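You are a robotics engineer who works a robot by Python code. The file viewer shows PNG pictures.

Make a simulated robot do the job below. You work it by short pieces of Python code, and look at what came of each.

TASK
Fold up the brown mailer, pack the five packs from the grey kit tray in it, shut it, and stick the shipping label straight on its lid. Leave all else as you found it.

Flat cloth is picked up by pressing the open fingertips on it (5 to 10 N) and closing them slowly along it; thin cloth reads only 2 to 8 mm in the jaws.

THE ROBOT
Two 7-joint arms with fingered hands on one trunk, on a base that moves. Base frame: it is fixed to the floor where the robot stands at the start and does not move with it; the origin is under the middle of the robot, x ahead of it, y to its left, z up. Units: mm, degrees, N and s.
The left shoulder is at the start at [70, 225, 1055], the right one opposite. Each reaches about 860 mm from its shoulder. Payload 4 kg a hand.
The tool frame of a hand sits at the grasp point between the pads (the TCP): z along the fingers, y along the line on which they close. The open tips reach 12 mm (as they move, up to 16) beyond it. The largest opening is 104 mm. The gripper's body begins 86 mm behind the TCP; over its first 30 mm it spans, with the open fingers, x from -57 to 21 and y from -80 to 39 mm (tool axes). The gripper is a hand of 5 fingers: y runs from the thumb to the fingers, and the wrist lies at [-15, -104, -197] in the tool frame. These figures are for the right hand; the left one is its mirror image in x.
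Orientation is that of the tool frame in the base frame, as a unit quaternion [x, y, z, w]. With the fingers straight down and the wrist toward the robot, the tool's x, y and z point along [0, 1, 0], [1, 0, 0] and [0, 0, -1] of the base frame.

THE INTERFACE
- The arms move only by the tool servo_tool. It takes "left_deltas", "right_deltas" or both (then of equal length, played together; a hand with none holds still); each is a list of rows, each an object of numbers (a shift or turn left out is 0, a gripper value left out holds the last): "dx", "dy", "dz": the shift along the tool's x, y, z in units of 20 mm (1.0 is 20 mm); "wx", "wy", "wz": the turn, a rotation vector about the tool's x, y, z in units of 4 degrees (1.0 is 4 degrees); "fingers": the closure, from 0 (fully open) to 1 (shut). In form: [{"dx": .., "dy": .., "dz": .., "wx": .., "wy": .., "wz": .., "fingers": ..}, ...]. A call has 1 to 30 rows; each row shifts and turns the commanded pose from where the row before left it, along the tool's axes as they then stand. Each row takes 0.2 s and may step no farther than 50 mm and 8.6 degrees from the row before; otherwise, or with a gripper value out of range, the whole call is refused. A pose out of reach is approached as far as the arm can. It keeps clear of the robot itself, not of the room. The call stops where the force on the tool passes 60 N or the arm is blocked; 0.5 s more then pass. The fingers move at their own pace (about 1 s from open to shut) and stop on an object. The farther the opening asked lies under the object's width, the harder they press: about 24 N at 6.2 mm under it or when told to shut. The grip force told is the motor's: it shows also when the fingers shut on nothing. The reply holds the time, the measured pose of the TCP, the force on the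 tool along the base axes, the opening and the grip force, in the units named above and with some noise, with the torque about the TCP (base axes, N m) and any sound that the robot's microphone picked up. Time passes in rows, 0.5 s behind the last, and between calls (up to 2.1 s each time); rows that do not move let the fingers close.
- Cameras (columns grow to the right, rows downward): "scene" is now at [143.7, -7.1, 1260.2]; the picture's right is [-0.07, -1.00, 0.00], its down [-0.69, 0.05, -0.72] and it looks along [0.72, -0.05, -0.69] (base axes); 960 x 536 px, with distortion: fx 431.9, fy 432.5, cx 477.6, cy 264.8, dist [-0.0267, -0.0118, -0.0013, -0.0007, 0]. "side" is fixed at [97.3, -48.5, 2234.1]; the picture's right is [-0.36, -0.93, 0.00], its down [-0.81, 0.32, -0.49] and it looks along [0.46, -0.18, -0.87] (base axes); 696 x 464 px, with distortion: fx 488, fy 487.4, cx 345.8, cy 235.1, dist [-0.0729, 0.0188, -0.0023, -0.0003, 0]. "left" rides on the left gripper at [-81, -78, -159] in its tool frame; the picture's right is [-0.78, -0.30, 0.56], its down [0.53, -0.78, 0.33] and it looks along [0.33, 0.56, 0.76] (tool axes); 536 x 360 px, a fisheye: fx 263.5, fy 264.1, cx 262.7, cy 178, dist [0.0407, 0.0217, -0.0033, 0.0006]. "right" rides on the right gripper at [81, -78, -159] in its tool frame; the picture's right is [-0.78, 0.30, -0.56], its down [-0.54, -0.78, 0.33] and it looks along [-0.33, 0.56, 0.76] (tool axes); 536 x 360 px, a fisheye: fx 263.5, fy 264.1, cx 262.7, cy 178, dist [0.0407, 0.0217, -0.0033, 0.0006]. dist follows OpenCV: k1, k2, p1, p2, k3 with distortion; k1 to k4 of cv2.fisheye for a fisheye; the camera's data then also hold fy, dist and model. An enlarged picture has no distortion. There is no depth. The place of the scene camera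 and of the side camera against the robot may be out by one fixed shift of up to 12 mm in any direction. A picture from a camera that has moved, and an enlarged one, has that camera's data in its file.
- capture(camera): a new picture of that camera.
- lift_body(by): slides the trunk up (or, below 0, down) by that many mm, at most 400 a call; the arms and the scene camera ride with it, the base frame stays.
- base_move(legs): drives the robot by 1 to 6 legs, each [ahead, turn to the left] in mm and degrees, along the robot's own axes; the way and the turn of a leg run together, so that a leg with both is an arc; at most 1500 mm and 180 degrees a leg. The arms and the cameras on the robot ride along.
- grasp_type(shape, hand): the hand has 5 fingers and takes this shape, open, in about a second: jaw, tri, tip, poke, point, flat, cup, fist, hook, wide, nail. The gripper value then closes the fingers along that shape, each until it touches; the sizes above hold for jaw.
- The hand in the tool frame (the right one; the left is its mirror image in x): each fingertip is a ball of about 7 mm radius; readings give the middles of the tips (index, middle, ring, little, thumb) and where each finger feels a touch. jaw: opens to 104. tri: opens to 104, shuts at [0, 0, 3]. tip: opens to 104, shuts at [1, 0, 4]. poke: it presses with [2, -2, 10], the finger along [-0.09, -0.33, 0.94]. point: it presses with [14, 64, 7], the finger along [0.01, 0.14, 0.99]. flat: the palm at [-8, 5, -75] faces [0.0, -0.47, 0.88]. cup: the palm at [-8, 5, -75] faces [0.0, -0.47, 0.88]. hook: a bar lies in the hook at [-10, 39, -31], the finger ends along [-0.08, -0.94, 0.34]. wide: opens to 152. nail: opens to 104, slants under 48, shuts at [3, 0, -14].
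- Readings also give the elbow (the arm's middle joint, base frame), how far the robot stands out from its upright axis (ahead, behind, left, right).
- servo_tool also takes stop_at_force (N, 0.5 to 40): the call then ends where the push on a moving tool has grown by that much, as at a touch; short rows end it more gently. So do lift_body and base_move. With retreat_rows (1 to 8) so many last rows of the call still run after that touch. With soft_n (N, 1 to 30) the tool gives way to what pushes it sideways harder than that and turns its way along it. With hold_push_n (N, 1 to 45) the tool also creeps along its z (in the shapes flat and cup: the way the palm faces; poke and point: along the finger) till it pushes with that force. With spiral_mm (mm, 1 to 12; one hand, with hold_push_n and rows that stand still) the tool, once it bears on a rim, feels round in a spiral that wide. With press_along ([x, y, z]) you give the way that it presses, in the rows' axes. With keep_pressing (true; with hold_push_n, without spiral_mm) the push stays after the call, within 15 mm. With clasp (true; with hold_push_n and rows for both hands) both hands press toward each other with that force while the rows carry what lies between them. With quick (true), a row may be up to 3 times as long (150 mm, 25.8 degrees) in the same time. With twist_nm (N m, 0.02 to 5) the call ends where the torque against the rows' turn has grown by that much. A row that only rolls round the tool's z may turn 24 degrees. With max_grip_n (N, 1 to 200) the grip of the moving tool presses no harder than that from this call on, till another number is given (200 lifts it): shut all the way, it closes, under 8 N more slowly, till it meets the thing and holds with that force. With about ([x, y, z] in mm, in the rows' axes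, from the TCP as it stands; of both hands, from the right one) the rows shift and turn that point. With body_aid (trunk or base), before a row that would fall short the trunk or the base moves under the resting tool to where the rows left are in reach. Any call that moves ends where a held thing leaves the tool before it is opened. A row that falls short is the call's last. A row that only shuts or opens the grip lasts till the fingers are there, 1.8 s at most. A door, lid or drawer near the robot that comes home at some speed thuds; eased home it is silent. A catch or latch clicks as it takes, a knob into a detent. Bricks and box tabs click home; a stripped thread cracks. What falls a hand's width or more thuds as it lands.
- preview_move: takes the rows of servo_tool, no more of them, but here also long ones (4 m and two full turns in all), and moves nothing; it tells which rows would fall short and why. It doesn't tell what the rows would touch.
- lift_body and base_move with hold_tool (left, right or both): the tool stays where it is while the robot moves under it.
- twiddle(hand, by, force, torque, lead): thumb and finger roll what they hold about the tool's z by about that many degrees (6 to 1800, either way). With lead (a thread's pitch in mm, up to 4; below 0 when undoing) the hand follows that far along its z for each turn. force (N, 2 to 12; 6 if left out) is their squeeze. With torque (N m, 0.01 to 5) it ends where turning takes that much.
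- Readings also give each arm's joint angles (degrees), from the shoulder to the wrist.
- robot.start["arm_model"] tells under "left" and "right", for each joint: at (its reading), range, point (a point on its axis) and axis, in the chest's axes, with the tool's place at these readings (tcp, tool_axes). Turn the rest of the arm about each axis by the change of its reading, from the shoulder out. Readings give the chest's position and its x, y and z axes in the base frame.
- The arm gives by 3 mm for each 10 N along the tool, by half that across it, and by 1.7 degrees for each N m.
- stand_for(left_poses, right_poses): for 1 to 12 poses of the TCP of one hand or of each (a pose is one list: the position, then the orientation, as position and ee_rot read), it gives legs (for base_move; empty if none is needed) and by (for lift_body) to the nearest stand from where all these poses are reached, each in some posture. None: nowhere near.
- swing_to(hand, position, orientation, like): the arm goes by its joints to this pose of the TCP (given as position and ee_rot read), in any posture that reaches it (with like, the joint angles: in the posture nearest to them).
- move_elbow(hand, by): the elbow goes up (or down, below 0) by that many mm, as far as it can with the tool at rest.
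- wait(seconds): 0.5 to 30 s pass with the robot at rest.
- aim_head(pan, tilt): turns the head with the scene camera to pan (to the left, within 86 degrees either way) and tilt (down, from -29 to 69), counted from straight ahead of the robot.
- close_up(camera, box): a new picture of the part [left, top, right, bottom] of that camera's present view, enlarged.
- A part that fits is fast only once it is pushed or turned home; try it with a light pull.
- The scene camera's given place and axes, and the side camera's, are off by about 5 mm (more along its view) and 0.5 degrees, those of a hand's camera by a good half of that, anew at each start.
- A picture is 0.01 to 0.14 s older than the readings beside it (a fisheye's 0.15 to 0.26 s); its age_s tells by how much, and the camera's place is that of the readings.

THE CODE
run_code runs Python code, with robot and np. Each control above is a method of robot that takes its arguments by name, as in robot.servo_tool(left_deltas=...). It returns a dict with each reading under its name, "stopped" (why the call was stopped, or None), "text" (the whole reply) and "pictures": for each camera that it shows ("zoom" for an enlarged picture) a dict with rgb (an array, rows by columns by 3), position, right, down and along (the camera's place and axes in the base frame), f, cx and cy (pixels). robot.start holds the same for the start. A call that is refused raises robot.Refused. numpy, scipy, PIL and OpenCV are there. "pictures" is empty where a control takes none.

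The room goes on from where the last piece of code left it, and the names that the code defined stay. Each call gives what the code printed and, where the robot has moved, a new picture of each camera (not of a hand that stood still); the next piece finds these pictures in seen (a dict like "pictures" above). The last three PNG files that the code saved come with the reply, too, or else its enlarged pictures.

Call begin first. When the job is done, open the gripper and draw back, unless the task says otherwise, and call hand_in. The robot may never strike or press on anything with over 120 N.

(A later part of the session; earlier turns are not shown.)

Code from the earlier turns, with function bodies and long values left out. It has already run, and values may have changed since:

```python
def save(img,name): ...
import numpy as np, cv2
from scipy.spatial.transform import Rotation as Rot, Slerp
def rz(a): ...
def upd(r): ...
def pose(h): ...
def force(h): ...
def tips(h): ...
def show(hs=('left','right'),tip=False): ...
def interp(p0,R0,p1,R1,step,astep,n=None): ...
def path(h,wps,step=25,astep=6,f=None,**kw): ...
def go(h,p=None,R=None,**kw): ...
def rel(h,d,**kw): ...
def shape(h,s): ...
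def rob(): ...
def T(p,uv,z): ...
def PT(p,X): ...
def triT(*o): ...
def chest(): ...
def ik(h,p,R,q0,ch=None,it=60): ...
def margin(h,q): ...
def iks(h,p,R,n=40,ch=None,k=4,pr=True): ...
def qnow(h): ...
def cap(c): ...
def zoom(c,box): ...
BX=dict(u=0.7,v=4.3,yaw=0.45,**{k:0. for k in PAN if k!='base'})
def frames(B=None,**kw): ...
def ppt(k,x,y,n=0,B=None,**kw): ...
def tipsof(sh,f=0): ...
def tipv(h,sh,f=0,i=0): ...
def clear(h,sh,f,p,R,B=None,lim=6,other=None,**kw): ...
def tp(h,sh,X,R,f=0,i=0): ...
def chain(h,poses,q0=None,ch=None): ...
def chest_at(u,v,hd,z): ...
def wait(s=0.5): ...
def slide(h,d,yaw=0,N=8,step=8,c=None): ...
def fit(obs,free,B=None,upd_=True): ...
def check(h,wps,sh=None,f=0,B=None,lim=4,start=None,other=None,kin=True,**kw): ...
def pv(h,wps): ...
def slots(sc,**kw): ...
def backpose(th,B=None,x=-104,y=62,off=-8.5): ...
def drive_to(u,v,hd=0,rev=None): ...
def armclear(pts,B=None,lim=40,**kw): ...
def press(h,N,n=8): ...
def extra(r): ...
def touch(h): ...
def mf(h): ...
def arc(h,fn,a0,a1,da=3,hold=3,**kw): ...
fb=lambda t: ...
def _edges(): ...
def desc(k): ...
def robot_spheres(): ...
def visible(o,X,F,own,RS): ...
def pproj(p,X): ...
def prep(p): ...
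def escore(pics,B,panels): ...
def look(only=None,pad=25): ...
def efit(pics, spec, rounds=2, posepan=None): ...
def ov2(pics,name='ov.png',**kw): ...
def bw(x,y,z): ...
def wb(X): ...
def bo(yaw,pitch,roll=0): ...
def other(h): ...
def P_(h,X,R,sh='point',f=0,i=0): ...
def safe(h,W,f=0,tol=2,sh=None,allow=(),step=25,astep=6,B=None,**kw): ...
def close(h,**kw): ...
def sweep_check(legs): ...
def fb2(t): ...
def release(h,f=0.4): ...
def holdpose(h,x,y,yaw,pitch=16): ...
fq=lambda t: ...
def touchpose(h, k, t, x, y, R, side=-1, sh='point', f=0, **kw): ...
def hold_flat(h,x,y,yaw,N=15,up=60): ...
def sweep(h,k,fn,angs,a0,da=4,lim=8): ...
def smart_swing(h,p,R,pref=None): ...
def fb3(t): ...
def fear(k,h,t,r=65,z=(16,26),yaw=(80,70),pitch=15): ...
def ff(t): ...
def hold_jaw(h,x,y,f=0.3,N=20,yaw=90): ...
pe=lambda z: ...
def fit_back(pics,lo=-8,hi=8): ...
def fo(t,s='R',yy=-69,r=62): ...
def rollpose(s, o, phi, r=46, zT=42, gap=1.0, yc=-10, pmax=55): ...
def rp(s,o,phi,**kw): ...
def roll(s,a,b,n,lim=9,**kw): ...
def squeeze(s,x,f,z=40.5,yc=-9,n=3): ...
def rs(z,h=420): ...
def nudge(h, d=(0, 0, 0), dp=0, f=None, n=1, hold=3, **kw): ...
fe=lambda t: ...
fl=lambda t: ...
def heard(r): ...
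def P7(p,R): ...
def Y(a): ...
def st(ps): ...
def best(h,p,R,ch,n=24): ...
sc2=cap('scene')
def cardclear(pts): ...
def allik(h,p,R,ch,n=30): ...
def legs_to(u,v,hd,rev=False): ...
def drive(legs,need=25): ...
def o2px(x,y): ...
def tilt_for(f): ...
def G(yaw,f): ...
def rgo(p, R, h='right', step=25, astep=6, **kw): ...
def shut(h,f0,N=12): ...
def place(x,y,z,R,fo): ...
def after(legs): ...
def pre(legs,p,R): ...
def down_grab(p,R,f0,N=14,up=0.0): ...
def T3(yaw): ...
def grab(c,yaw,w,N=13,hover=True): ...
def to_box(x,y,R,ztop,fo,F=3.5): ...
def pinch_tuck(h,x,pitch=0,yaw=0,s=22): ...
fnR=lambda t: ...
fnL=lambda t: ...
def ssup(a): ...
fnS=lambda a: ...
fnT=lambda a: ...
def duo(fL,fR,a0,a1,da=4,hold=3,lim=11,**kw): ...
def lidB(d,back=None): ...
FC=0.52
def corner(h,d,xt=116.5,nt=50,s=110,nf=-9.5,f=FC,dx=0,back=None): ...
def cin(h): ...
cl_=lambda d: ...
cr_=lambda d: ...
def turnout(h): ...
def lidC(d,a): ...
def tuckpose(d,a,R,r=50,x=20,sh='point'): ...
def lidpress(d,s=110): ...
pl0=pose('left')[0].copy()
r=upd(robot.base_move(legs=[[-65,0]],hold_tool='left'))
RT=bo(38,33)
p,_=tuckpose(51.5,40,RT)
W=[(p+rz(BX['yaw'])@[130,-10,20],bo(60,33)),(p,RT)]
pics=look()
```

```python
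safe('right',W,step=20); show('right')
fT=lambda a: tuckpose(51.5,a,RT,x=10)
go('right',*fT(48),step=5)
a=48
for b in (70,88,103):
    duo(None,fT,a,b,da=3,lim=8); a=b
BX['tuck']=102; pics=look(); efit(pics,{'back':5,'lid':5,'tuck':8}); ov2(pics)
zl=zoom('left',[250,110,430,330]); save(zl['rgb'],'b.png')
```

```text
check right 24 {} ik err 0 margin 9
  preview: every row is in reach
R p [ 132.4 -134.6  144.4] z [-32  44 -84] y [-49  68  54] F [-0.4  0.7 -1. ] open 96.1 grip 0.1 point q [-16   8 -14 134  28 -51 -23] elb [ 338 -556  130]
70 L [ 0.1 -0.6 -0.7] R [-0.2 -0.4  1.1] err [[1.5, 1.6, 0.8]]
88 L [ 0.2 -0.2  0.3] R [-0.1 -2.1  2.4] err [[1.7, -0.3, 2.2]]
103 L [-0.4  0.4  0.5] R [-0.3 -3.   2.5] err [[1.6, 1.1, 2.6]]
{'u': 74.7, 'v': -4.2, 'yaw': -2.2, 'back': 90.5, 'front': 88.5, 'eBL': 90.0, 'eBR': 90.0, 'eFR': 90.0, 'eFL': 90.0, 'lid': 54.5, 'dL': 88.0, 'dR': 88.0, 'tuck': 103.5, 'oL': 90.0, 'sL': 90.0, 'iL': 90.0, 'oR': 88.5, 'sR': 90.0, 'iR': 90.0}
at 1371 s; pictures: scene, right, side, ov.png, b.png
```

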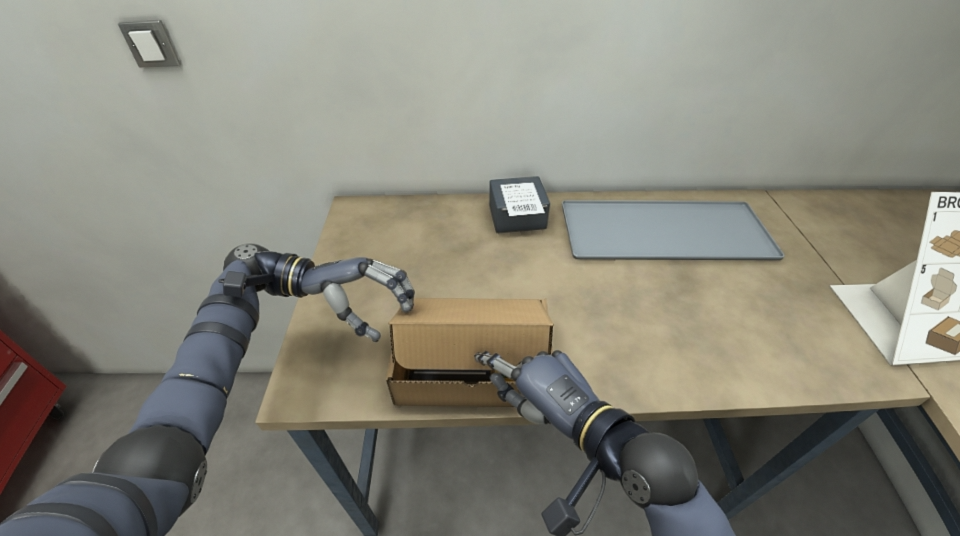

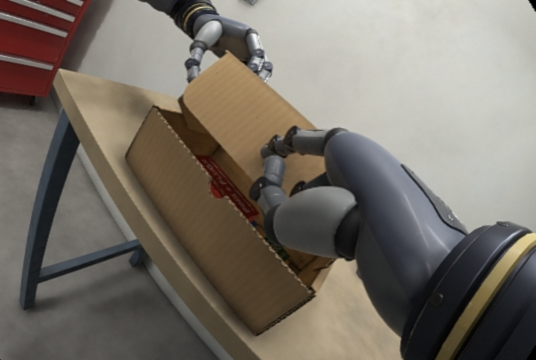

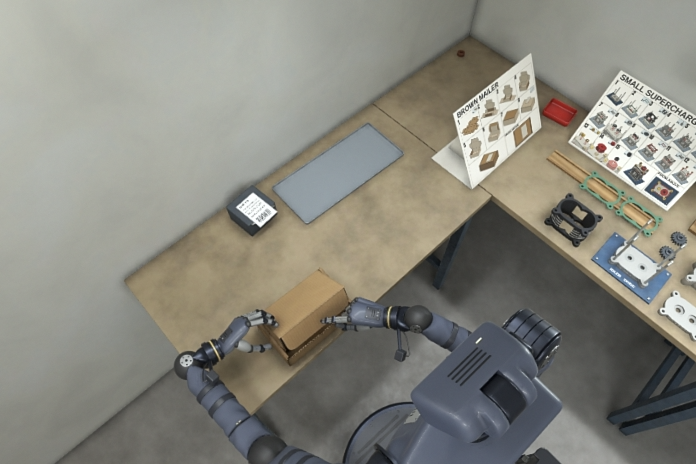

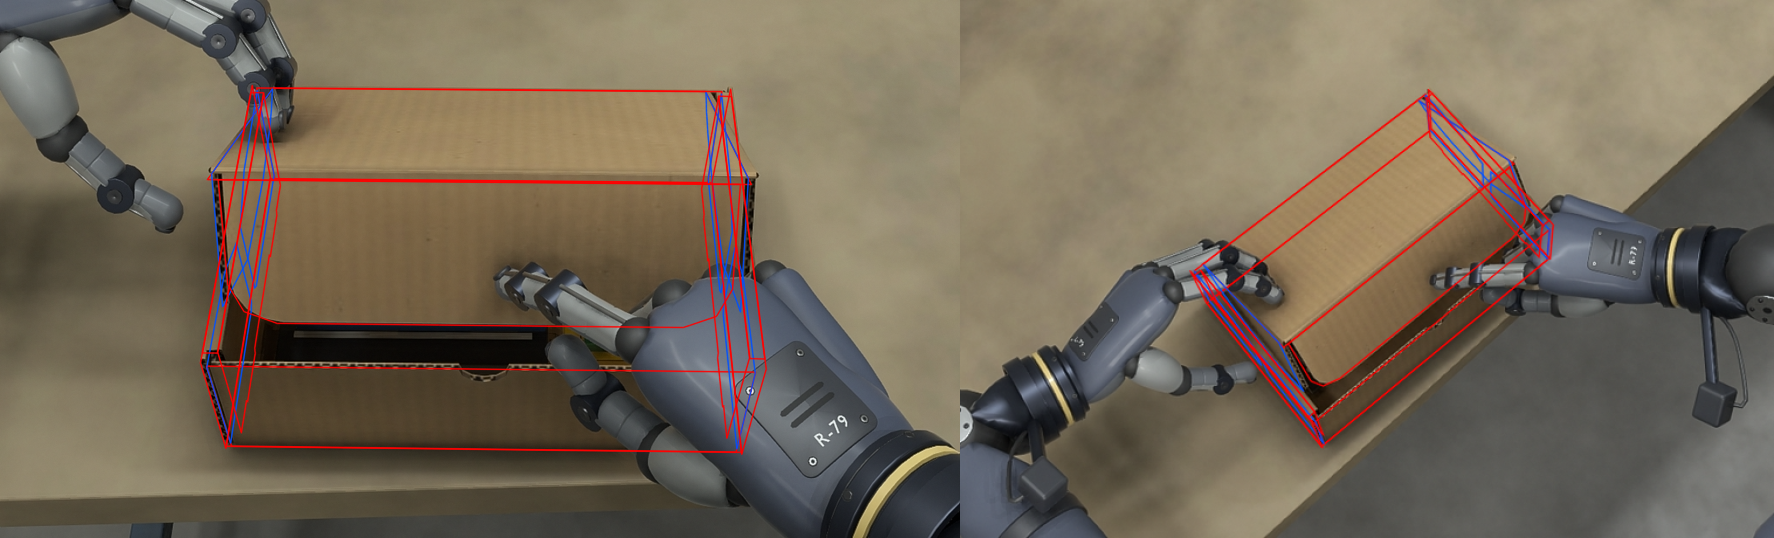

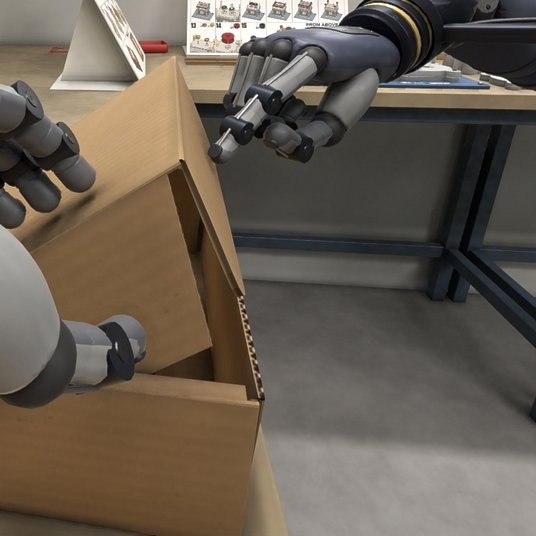

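```python
def lerp(P0,P1): return lambda t: interp(*P0,*P1,1,1,n=1000)[max(0,int(round(t*100))-1)] if t>0 else P0
def lerp(P0,P1):
    rv=Rot.from_matrix(P0[1].T@P1[1]).as_rotvec()
    return lambda t:(P0[0]+(P1[0]-P0[0])*t/10,P0[1]@Rot.from_rotvec(rv*t/10).as_matrix())
PR1=tuckpose(60.5,107,RT,r=48,x=10)
duo(lambda t: lidpress(53+0.9*t),lerp(fT(103),PR1),0,10,da=1.5,lim=8)
BX.update(lid=60,tuck=105); pics=look(); efit(pics,{'back':4,'lid':4,'tuck':6}); ov2(pics)
print('tip',wb(ppt('tuck',0,72)),'wall top',wb(ppt('front',0,77.7)))
zl=zoom('left',[250,110,430,330]); save(zl['rgb'],'b.png')
```

```text
10 L [-0.2  0.3  0.8] R [-0.  -2.8  1.4] err [[-2.6, 0.8, 2.4], [3.0, 1.3, 1.5]]
{'u': 74.7, 'v': -4.2, 'yaw': -2.2, 'back': 91.5, 'front': 88.5, 'eBL': 90.0, 'eBR': 90.0, 'eFR': 90.0, 'eFL': 90.0, 'lid': 53.5, 'dL': 88.0, 'dR': 88.0, 'tuck': 102.5, 'oL': 90.0, 'sL': 90.0, 'iL': 90.0, 'oR': 88.5, 'sR': 90.0, 'iR': 90.0}
tip [  0.  -76.6 101.8] wall top [ -0.  -82.   78.7]
at 1373 s; pictures: scene, right, left, side, ov.png, b.png
```

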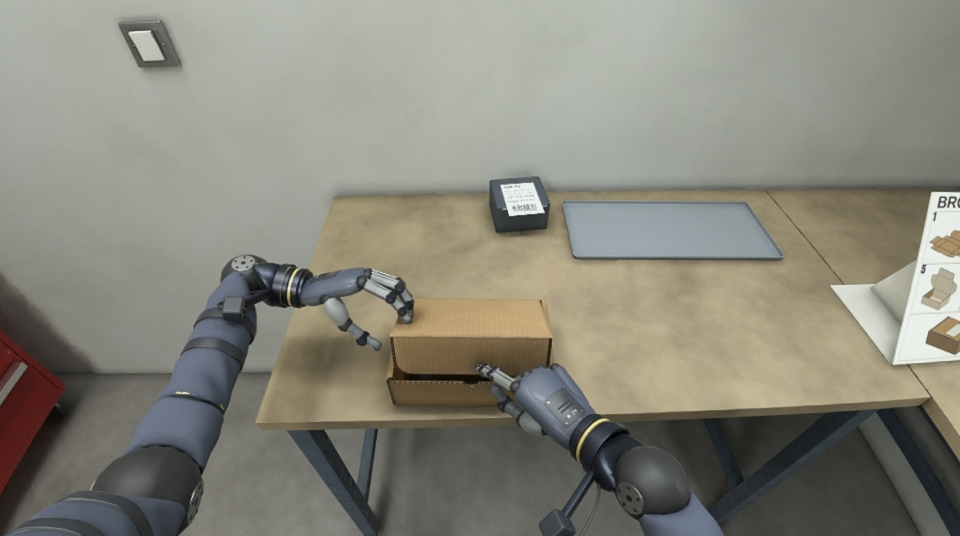

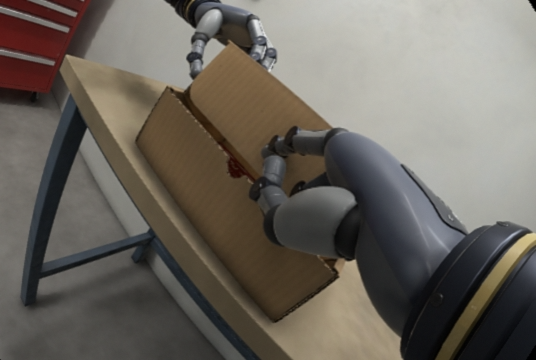

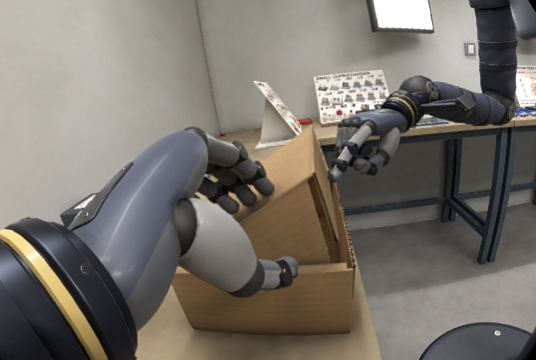

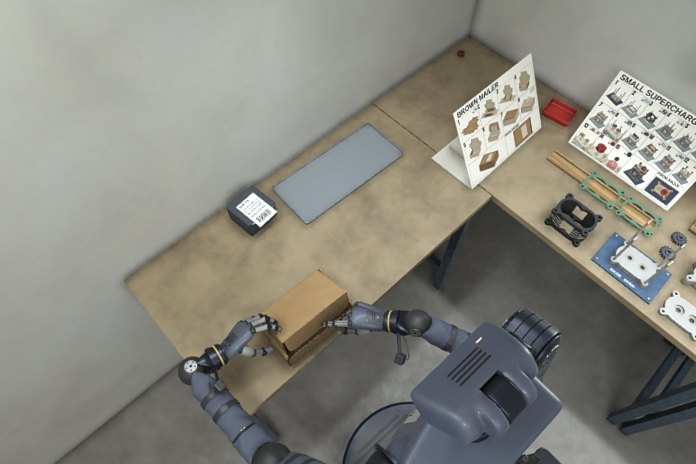

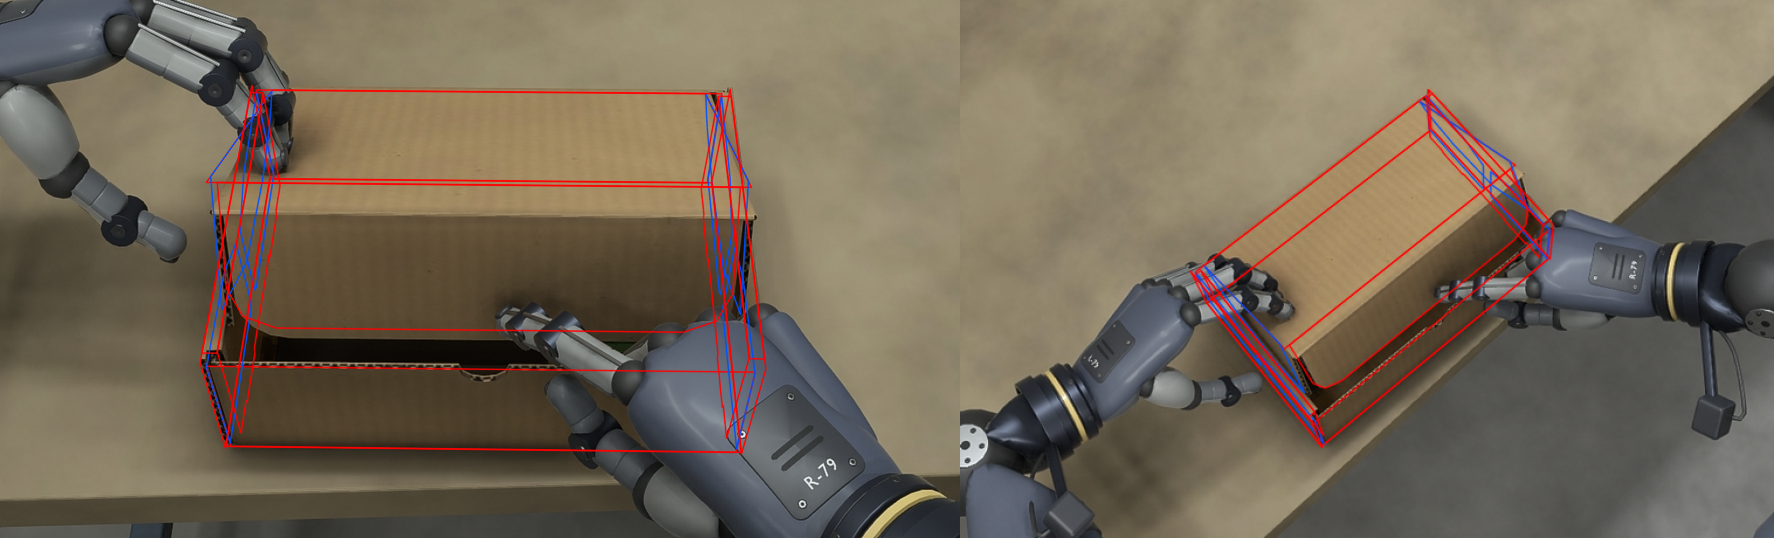

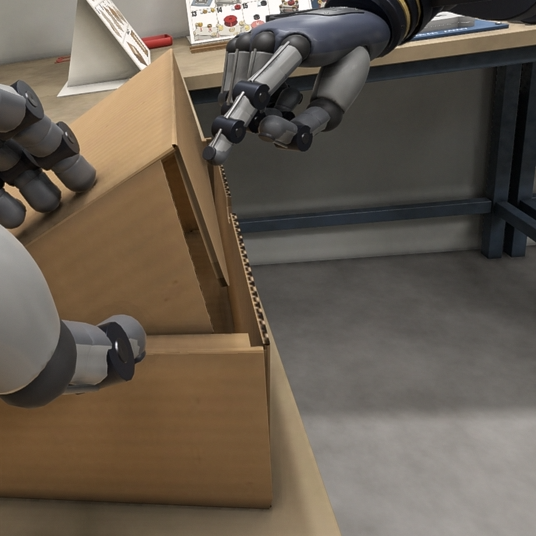

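```python
PR2=tuckpose(70,104,RT,r=28,x=10); print(wb(PR2[0]+RT@tipv('right','point')),wb(PR1[0]+RT@tipv('right','point')),clear('right','point',0,*PR2,lidC(70,104),lim=10))
duo(lambda t: lidpress(62+t),lerp(PR1,PR2),0,5,da=1,lim=8)
duo(lambda t: lidpress(62+t),lerp(PR1,PR2),5,10,da=1,lim=8)
zl=zoom('left',[250,110,430,330]); zs_=zoom('scene',[360,280,590,430])
```

```text
[ 10.  -78.7 105.6] [ 10.  -75.3 110.9] {'tuck': ('indextip', 1.5)}
5 L [0.6 2.2 3.2] R [-0.5 -3.  -0.6] err [[-2.6, 2.4, 5.1], [2.9, 2.1, 0.9]]
10 L [-0.8  2.6  3.2] R [-0.4 -2.9 -0.9] err [[-2.9, 0.7, 5.3], [1.5, 0.8, 0.3]]
at 1377 s; pictures: scene, right, left, side, 1317_zoom.png, 1318_zoom.png
```

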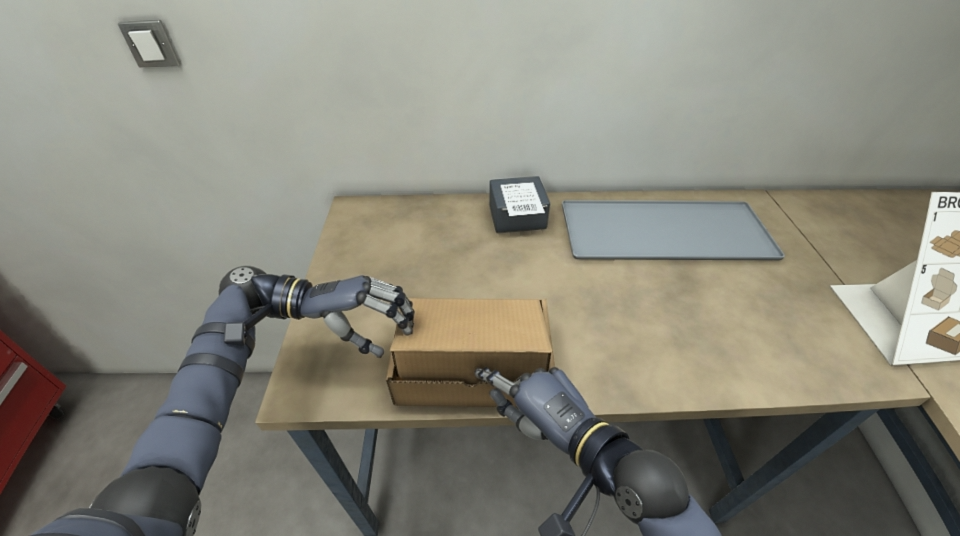

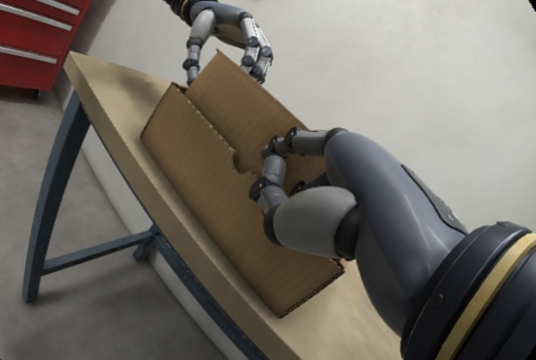

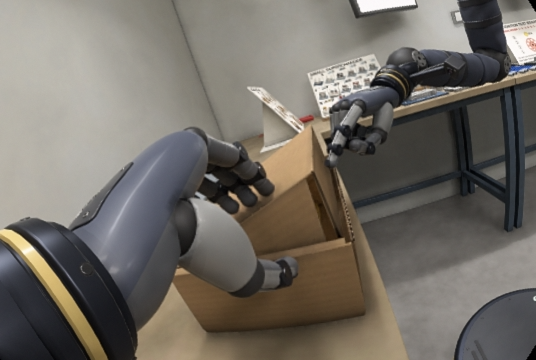

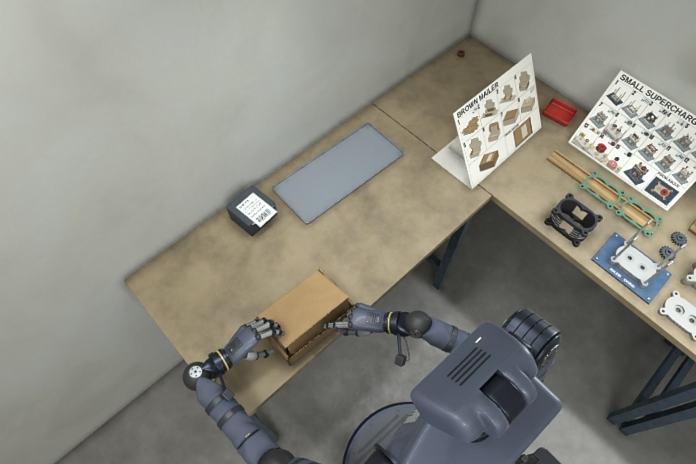

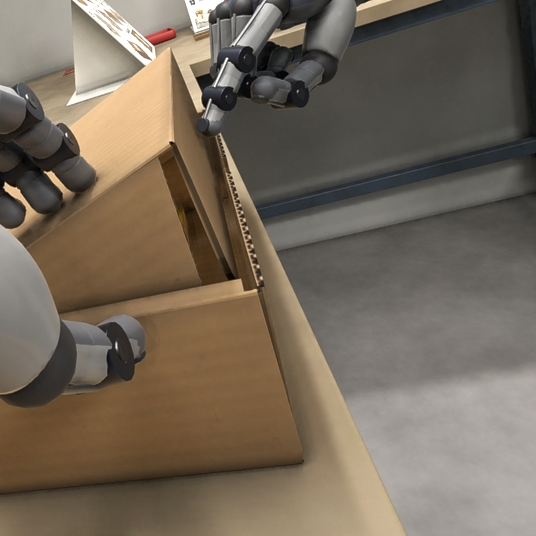

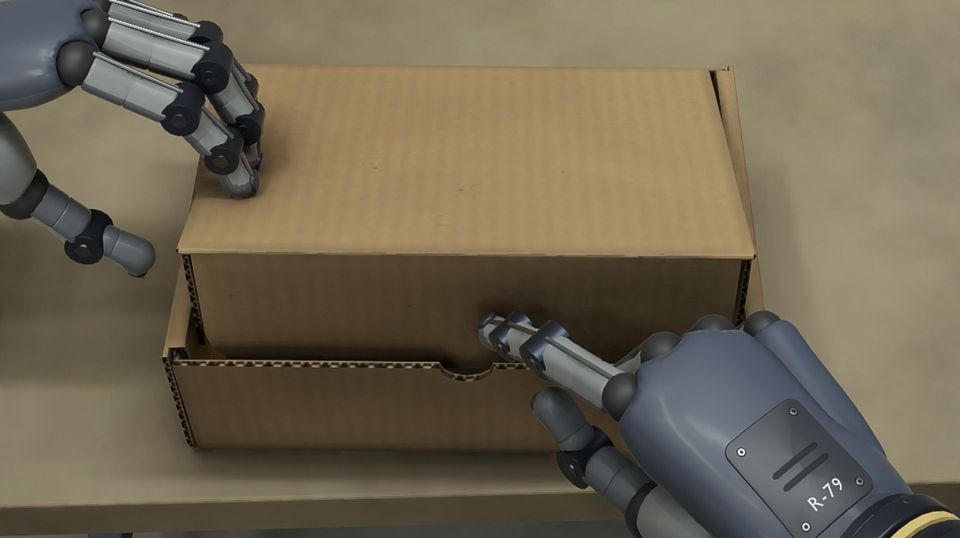

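```python
p,R=pose('right')
path('right',[(p+rz(BX['yaw'])@[0,-12,3],R),(p+rz(BX['yaw'])@[20,-25,20],R)],step=4)
BX.update(lidC(70,101))
safe('right',[(p+rz(BX['yaw'])@[130,-10,70],bo(50,30))])
a=72
for b in (79,85,90):
    duo(lidpress,None,a,b,da=1,lim=12); a=b
zl=zoom('left',[250,110,430,330]); zs_=zoom('scene',[360,280,590,430])
```

```text
check right 13 {} ik err 0 margin 15
  preview: every row is in reach
79 L [0.6 0.  2.9] R [-0.2  0.1  0.5] err [[-2.2, 0.1, 4.4]]
85 L [-0.  -0.2  1.9] R [ 0.4 -0.9  0.1] err [[-1.8, 0.7, 1.9]]
90 L [-0.5  0.8  2.2] R [-0.1  0.1  0.2] err [[-2.8, 0.9, 1.3]]
at 1387 s; pictures: scene, right, left, side, 1326_zoom.png, 1327_zoom.png
```

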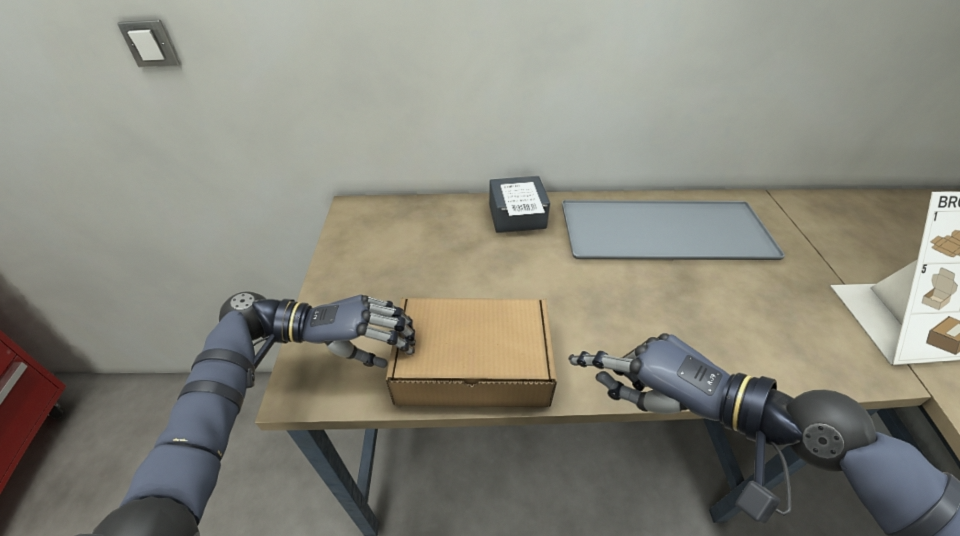

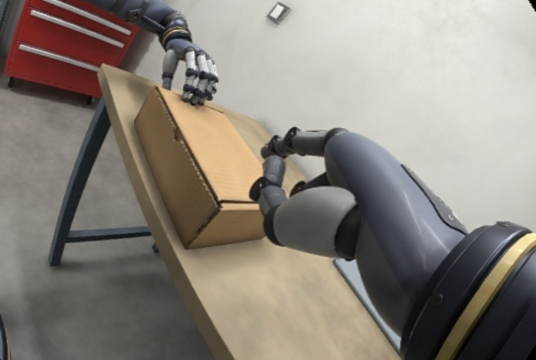

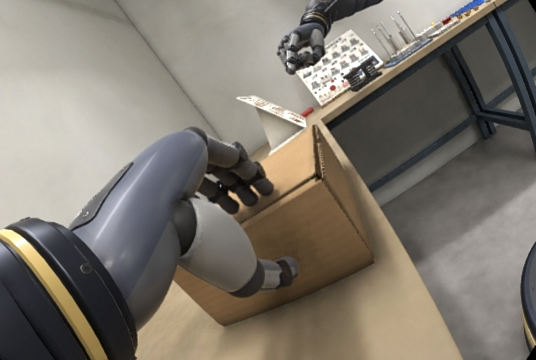

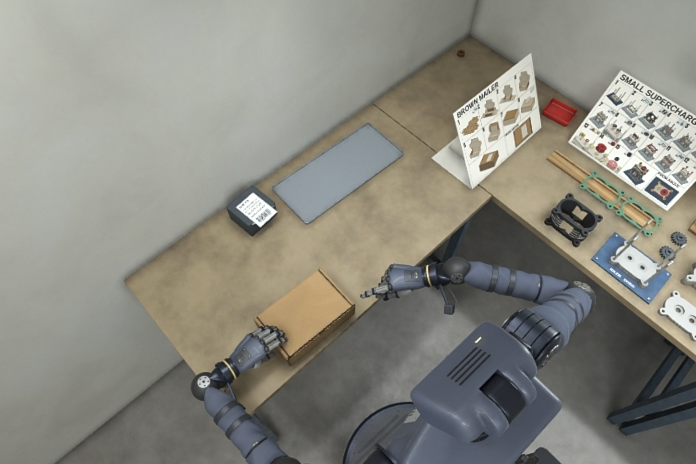

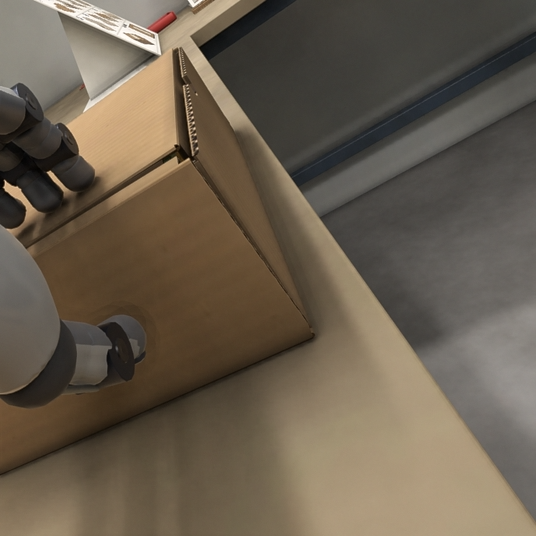

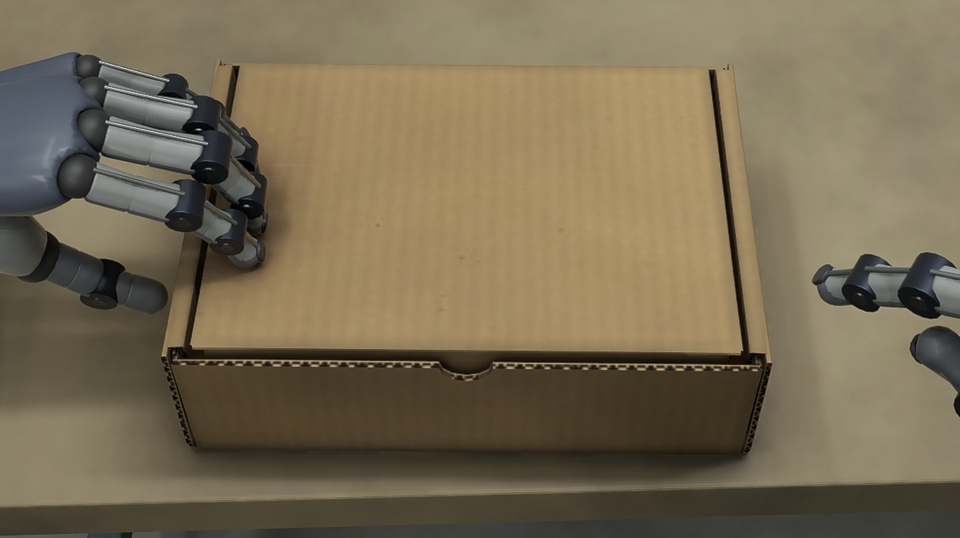

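```python
for b in (91.5,93,94.5):
    duo(lidpress,None,a,b,da=0.75,lim=14); a=b
    if mf('left')[2]>5: break
print(wb(tips('left')).round(1))
zs1=zoom('scene',[360,280,590,430])
rel('left',[0,0,10],step=2); rel('left',[-10,0,25],step=8)
wait(5)
zs2=zoom('scene',[360,280,590,430]); zl=zoom('left',[250,110,430,330])
```

```text
91.5 L [-0.2 -0.1  2.1] R [ 0.5 -0.7  0.8] err [[-2.2, 0.3, 2.8]]
93 L [-0.8  0.4  2.6] R [ 1.  -0.9  0.1] err [[-2.9, 0.3, 3.8]]
94.5 L [-1.3 -0.1  4.7] R [ 0.5 -0.4 -0.5] err [[-3.0, -1.4, 5.8]]
[[ -92.9  -36.4   84.6]
 [ -93.9  -20.2   85.7]
 [ -95.    -4.4   90.5]
 [-101.7   11.8  102.2]
 [-141.2  -27.4   42.1]]
at 1398 s; pictures: scene, left, side, 1332_zoom.png, 1336_zoom.png, 1337_zoom.png
```

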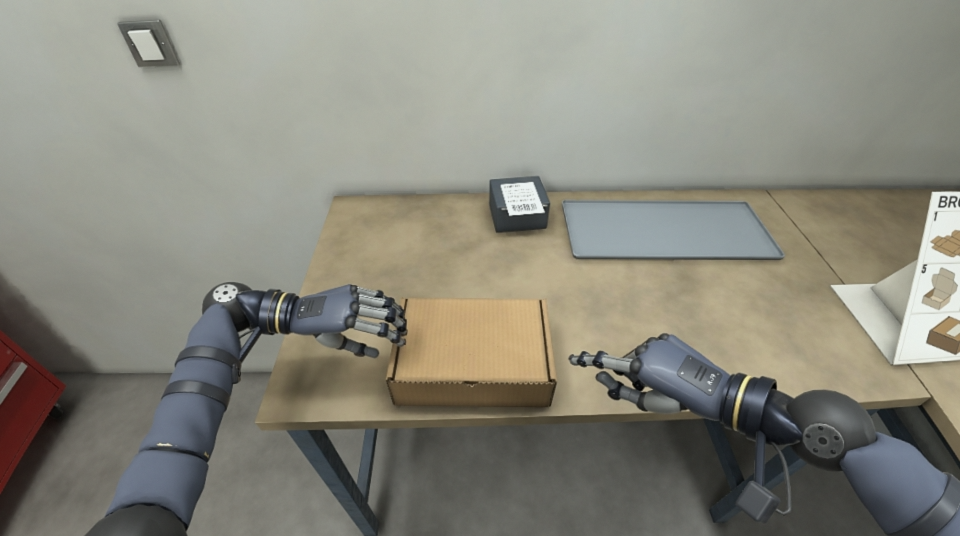

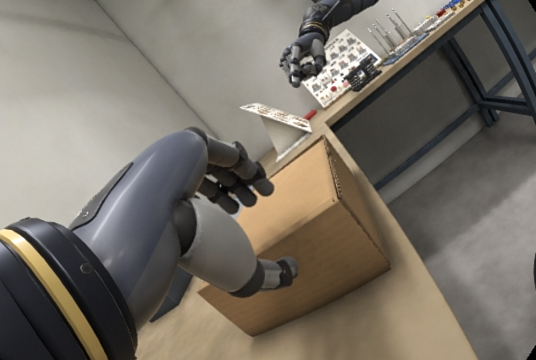

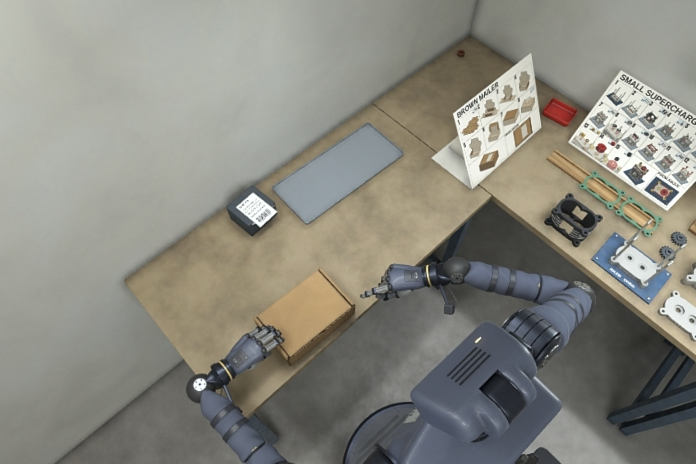

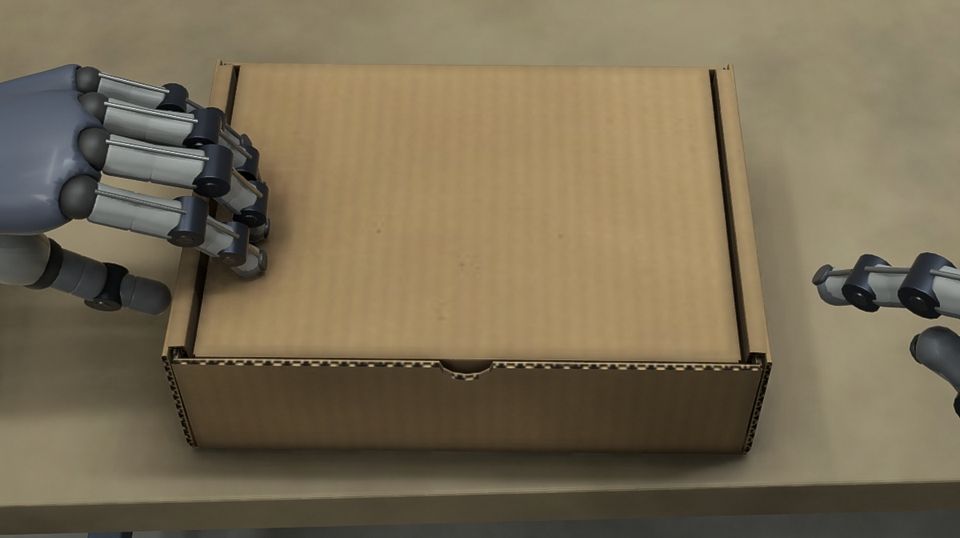

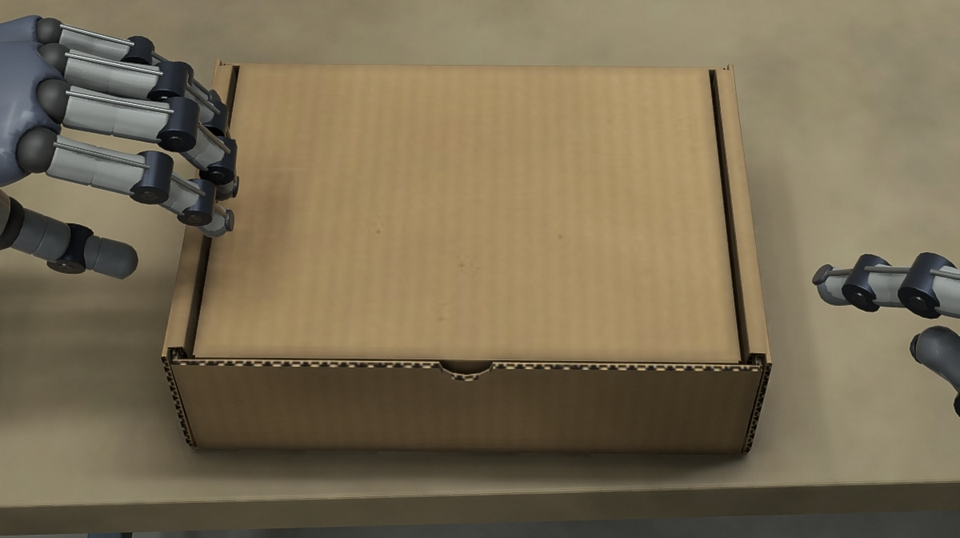

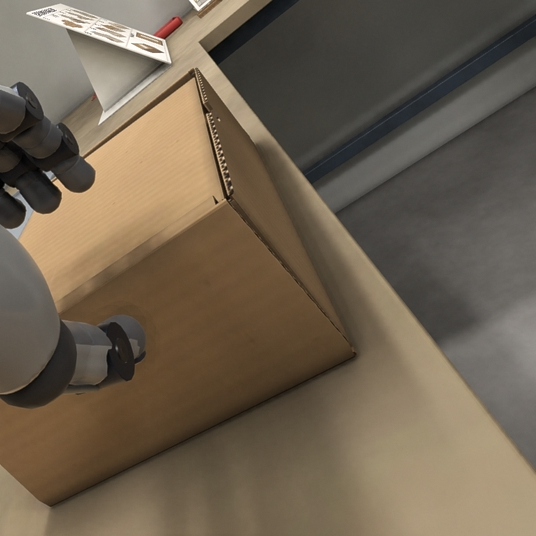

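```python
BX.update(back=90.5,lid=91,tuck=87,dL=88,dR=88)
rel('left',[-80,-40,70],step=20)
dB=zoom('scene',[470,165,570,240]); dS=zoom('side',[218,178,290,244])
cs=zoom('side',[445,45,555,200])
# rectify the card
src=np.float32([[218,231],[429,67],[453,267],[267,430]]); 
z0=zs2_=None
Pc=np.array([[818,-35,0],[1244,-29,0]]); 
ref=zoom('side',[400,30,600,200]); 
def remap_pts(pa,pb,uv): return pproj(pb,np.array([T(pa,q,100) for q in uv]))
q=remap_pts(ref,cs,src).astype(np.float32)
Hm=cv2.getPerspectiveTransform(q,np.float32([[0,0],[1100,0],[1100,820],[0,820]])); save(cv2.warpPerspective(cs['rgb'],Hm,(1100,820),flags=cv2.INTER_CUBIC),'card.png')
save(dB['rgb'],'dB.png'); save(dS['rgb'],'dS.png')
```

```text
at 1400 s; pictures: scene, left, side, card.png, dB.png, dS.png
```

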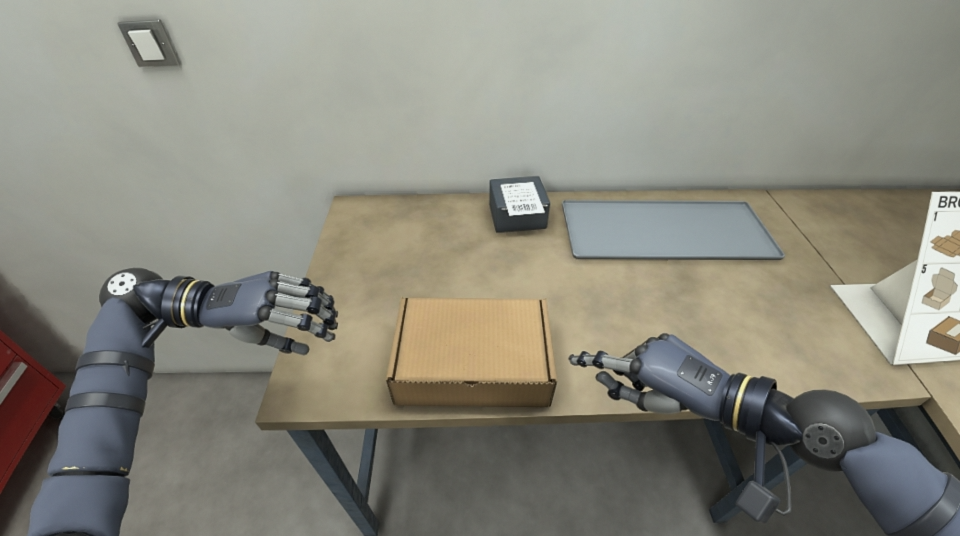

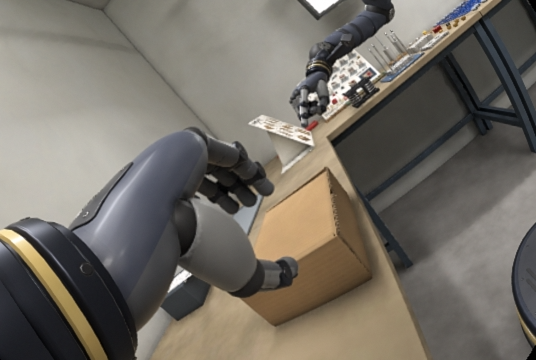

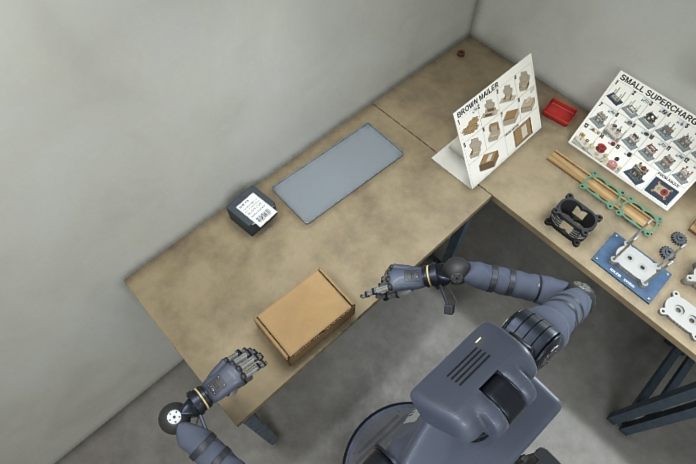

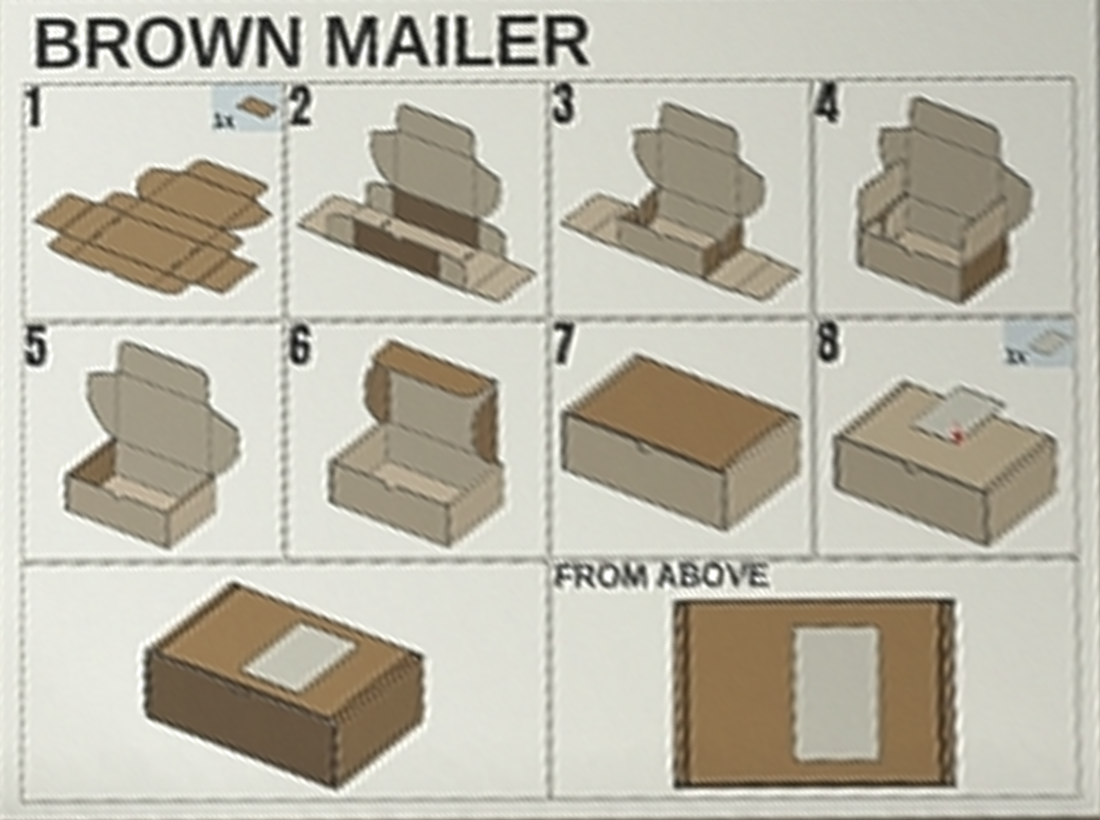

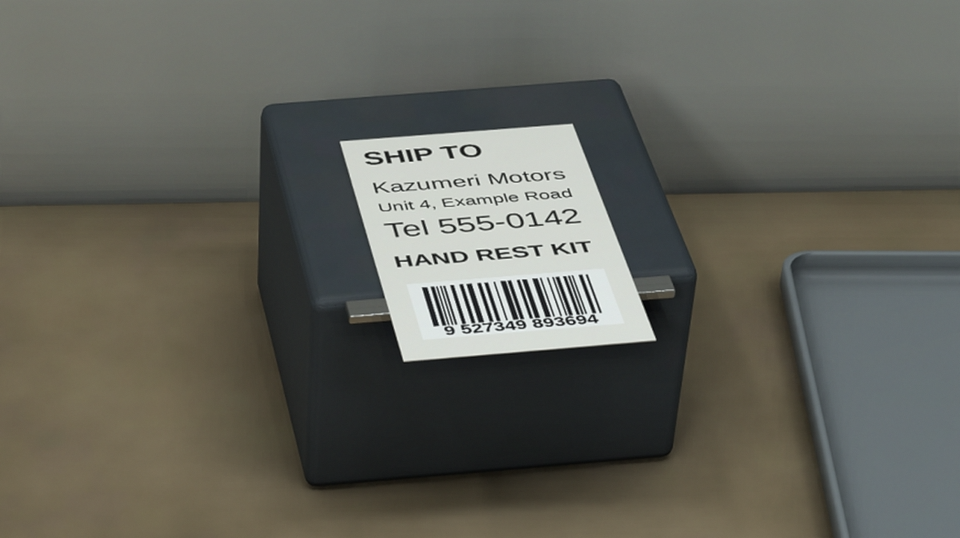

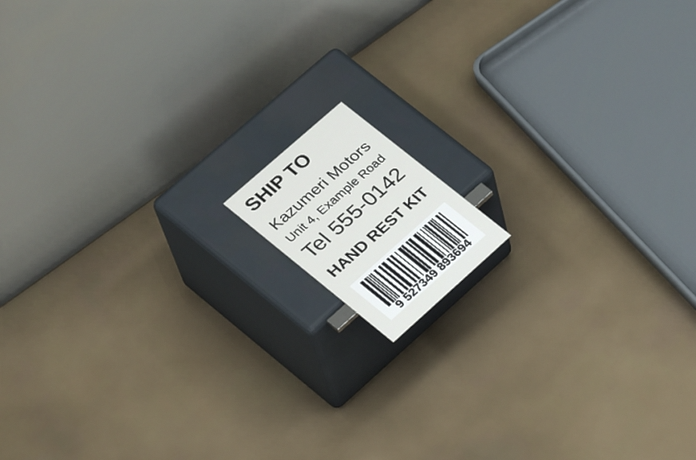

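```python
upd(robot.aim_head(pan=-55,tilt=28)); c1=cap('scene')
A_,B__=np.array([818.5,-35.3,0]),np.array([1243.8,-29.1,0])
sd=cap('side'); 
top_l=triT((sd,(455,97)),(sc2,(453,183))); top_r=triT((sd,(531,54)),(sc2,(541,145))); print(top_l,top_r)
up=((top_l[0]-A_)+(top_r[0]-B__))/2
def cardview(x0,x1,y0,y1,name,W=1200):
    Xs=np.array([A_+(B__-A_)*x+up*y for x,y in ((x0,y1),(x1,y1),(x1,y0),(x0,y0))]); uv=PT(c1,Xs); lo=uv.min(0)-3; hi=uv.max(0)+3
    z=zoom('scene',[lo[0],lo[1],hi[0],hi[1]]); Hh=int(W*(y1-y0)*np.linalg.norm(up)/((x1-x0)*425))
    M=cv2.getPerspectiveTransform(pproj(z,Xs).astype(np.float32),np.float32([[0,0],[W,0],[W,Hh],[0,Hh]])); im=cv2.warpPerspective(z['rgb'],M,(W,Hh),flags=cv2.INTER_CUBIC); save(im,name); return im
im1=cardview(0.48,1,0,0.64,'c1.png',1000); im2=cardview(0,0.52,0,0.64,'c2.png',1000)
```

```text
(array([899.5, 177.6, 231.2]), [5.0, 5.0]) (array([1225.9,  110.6,  267.3]), [0.0, 0.0])
at 1402 s; pictures: scene, side, c1.png, c2.png
```

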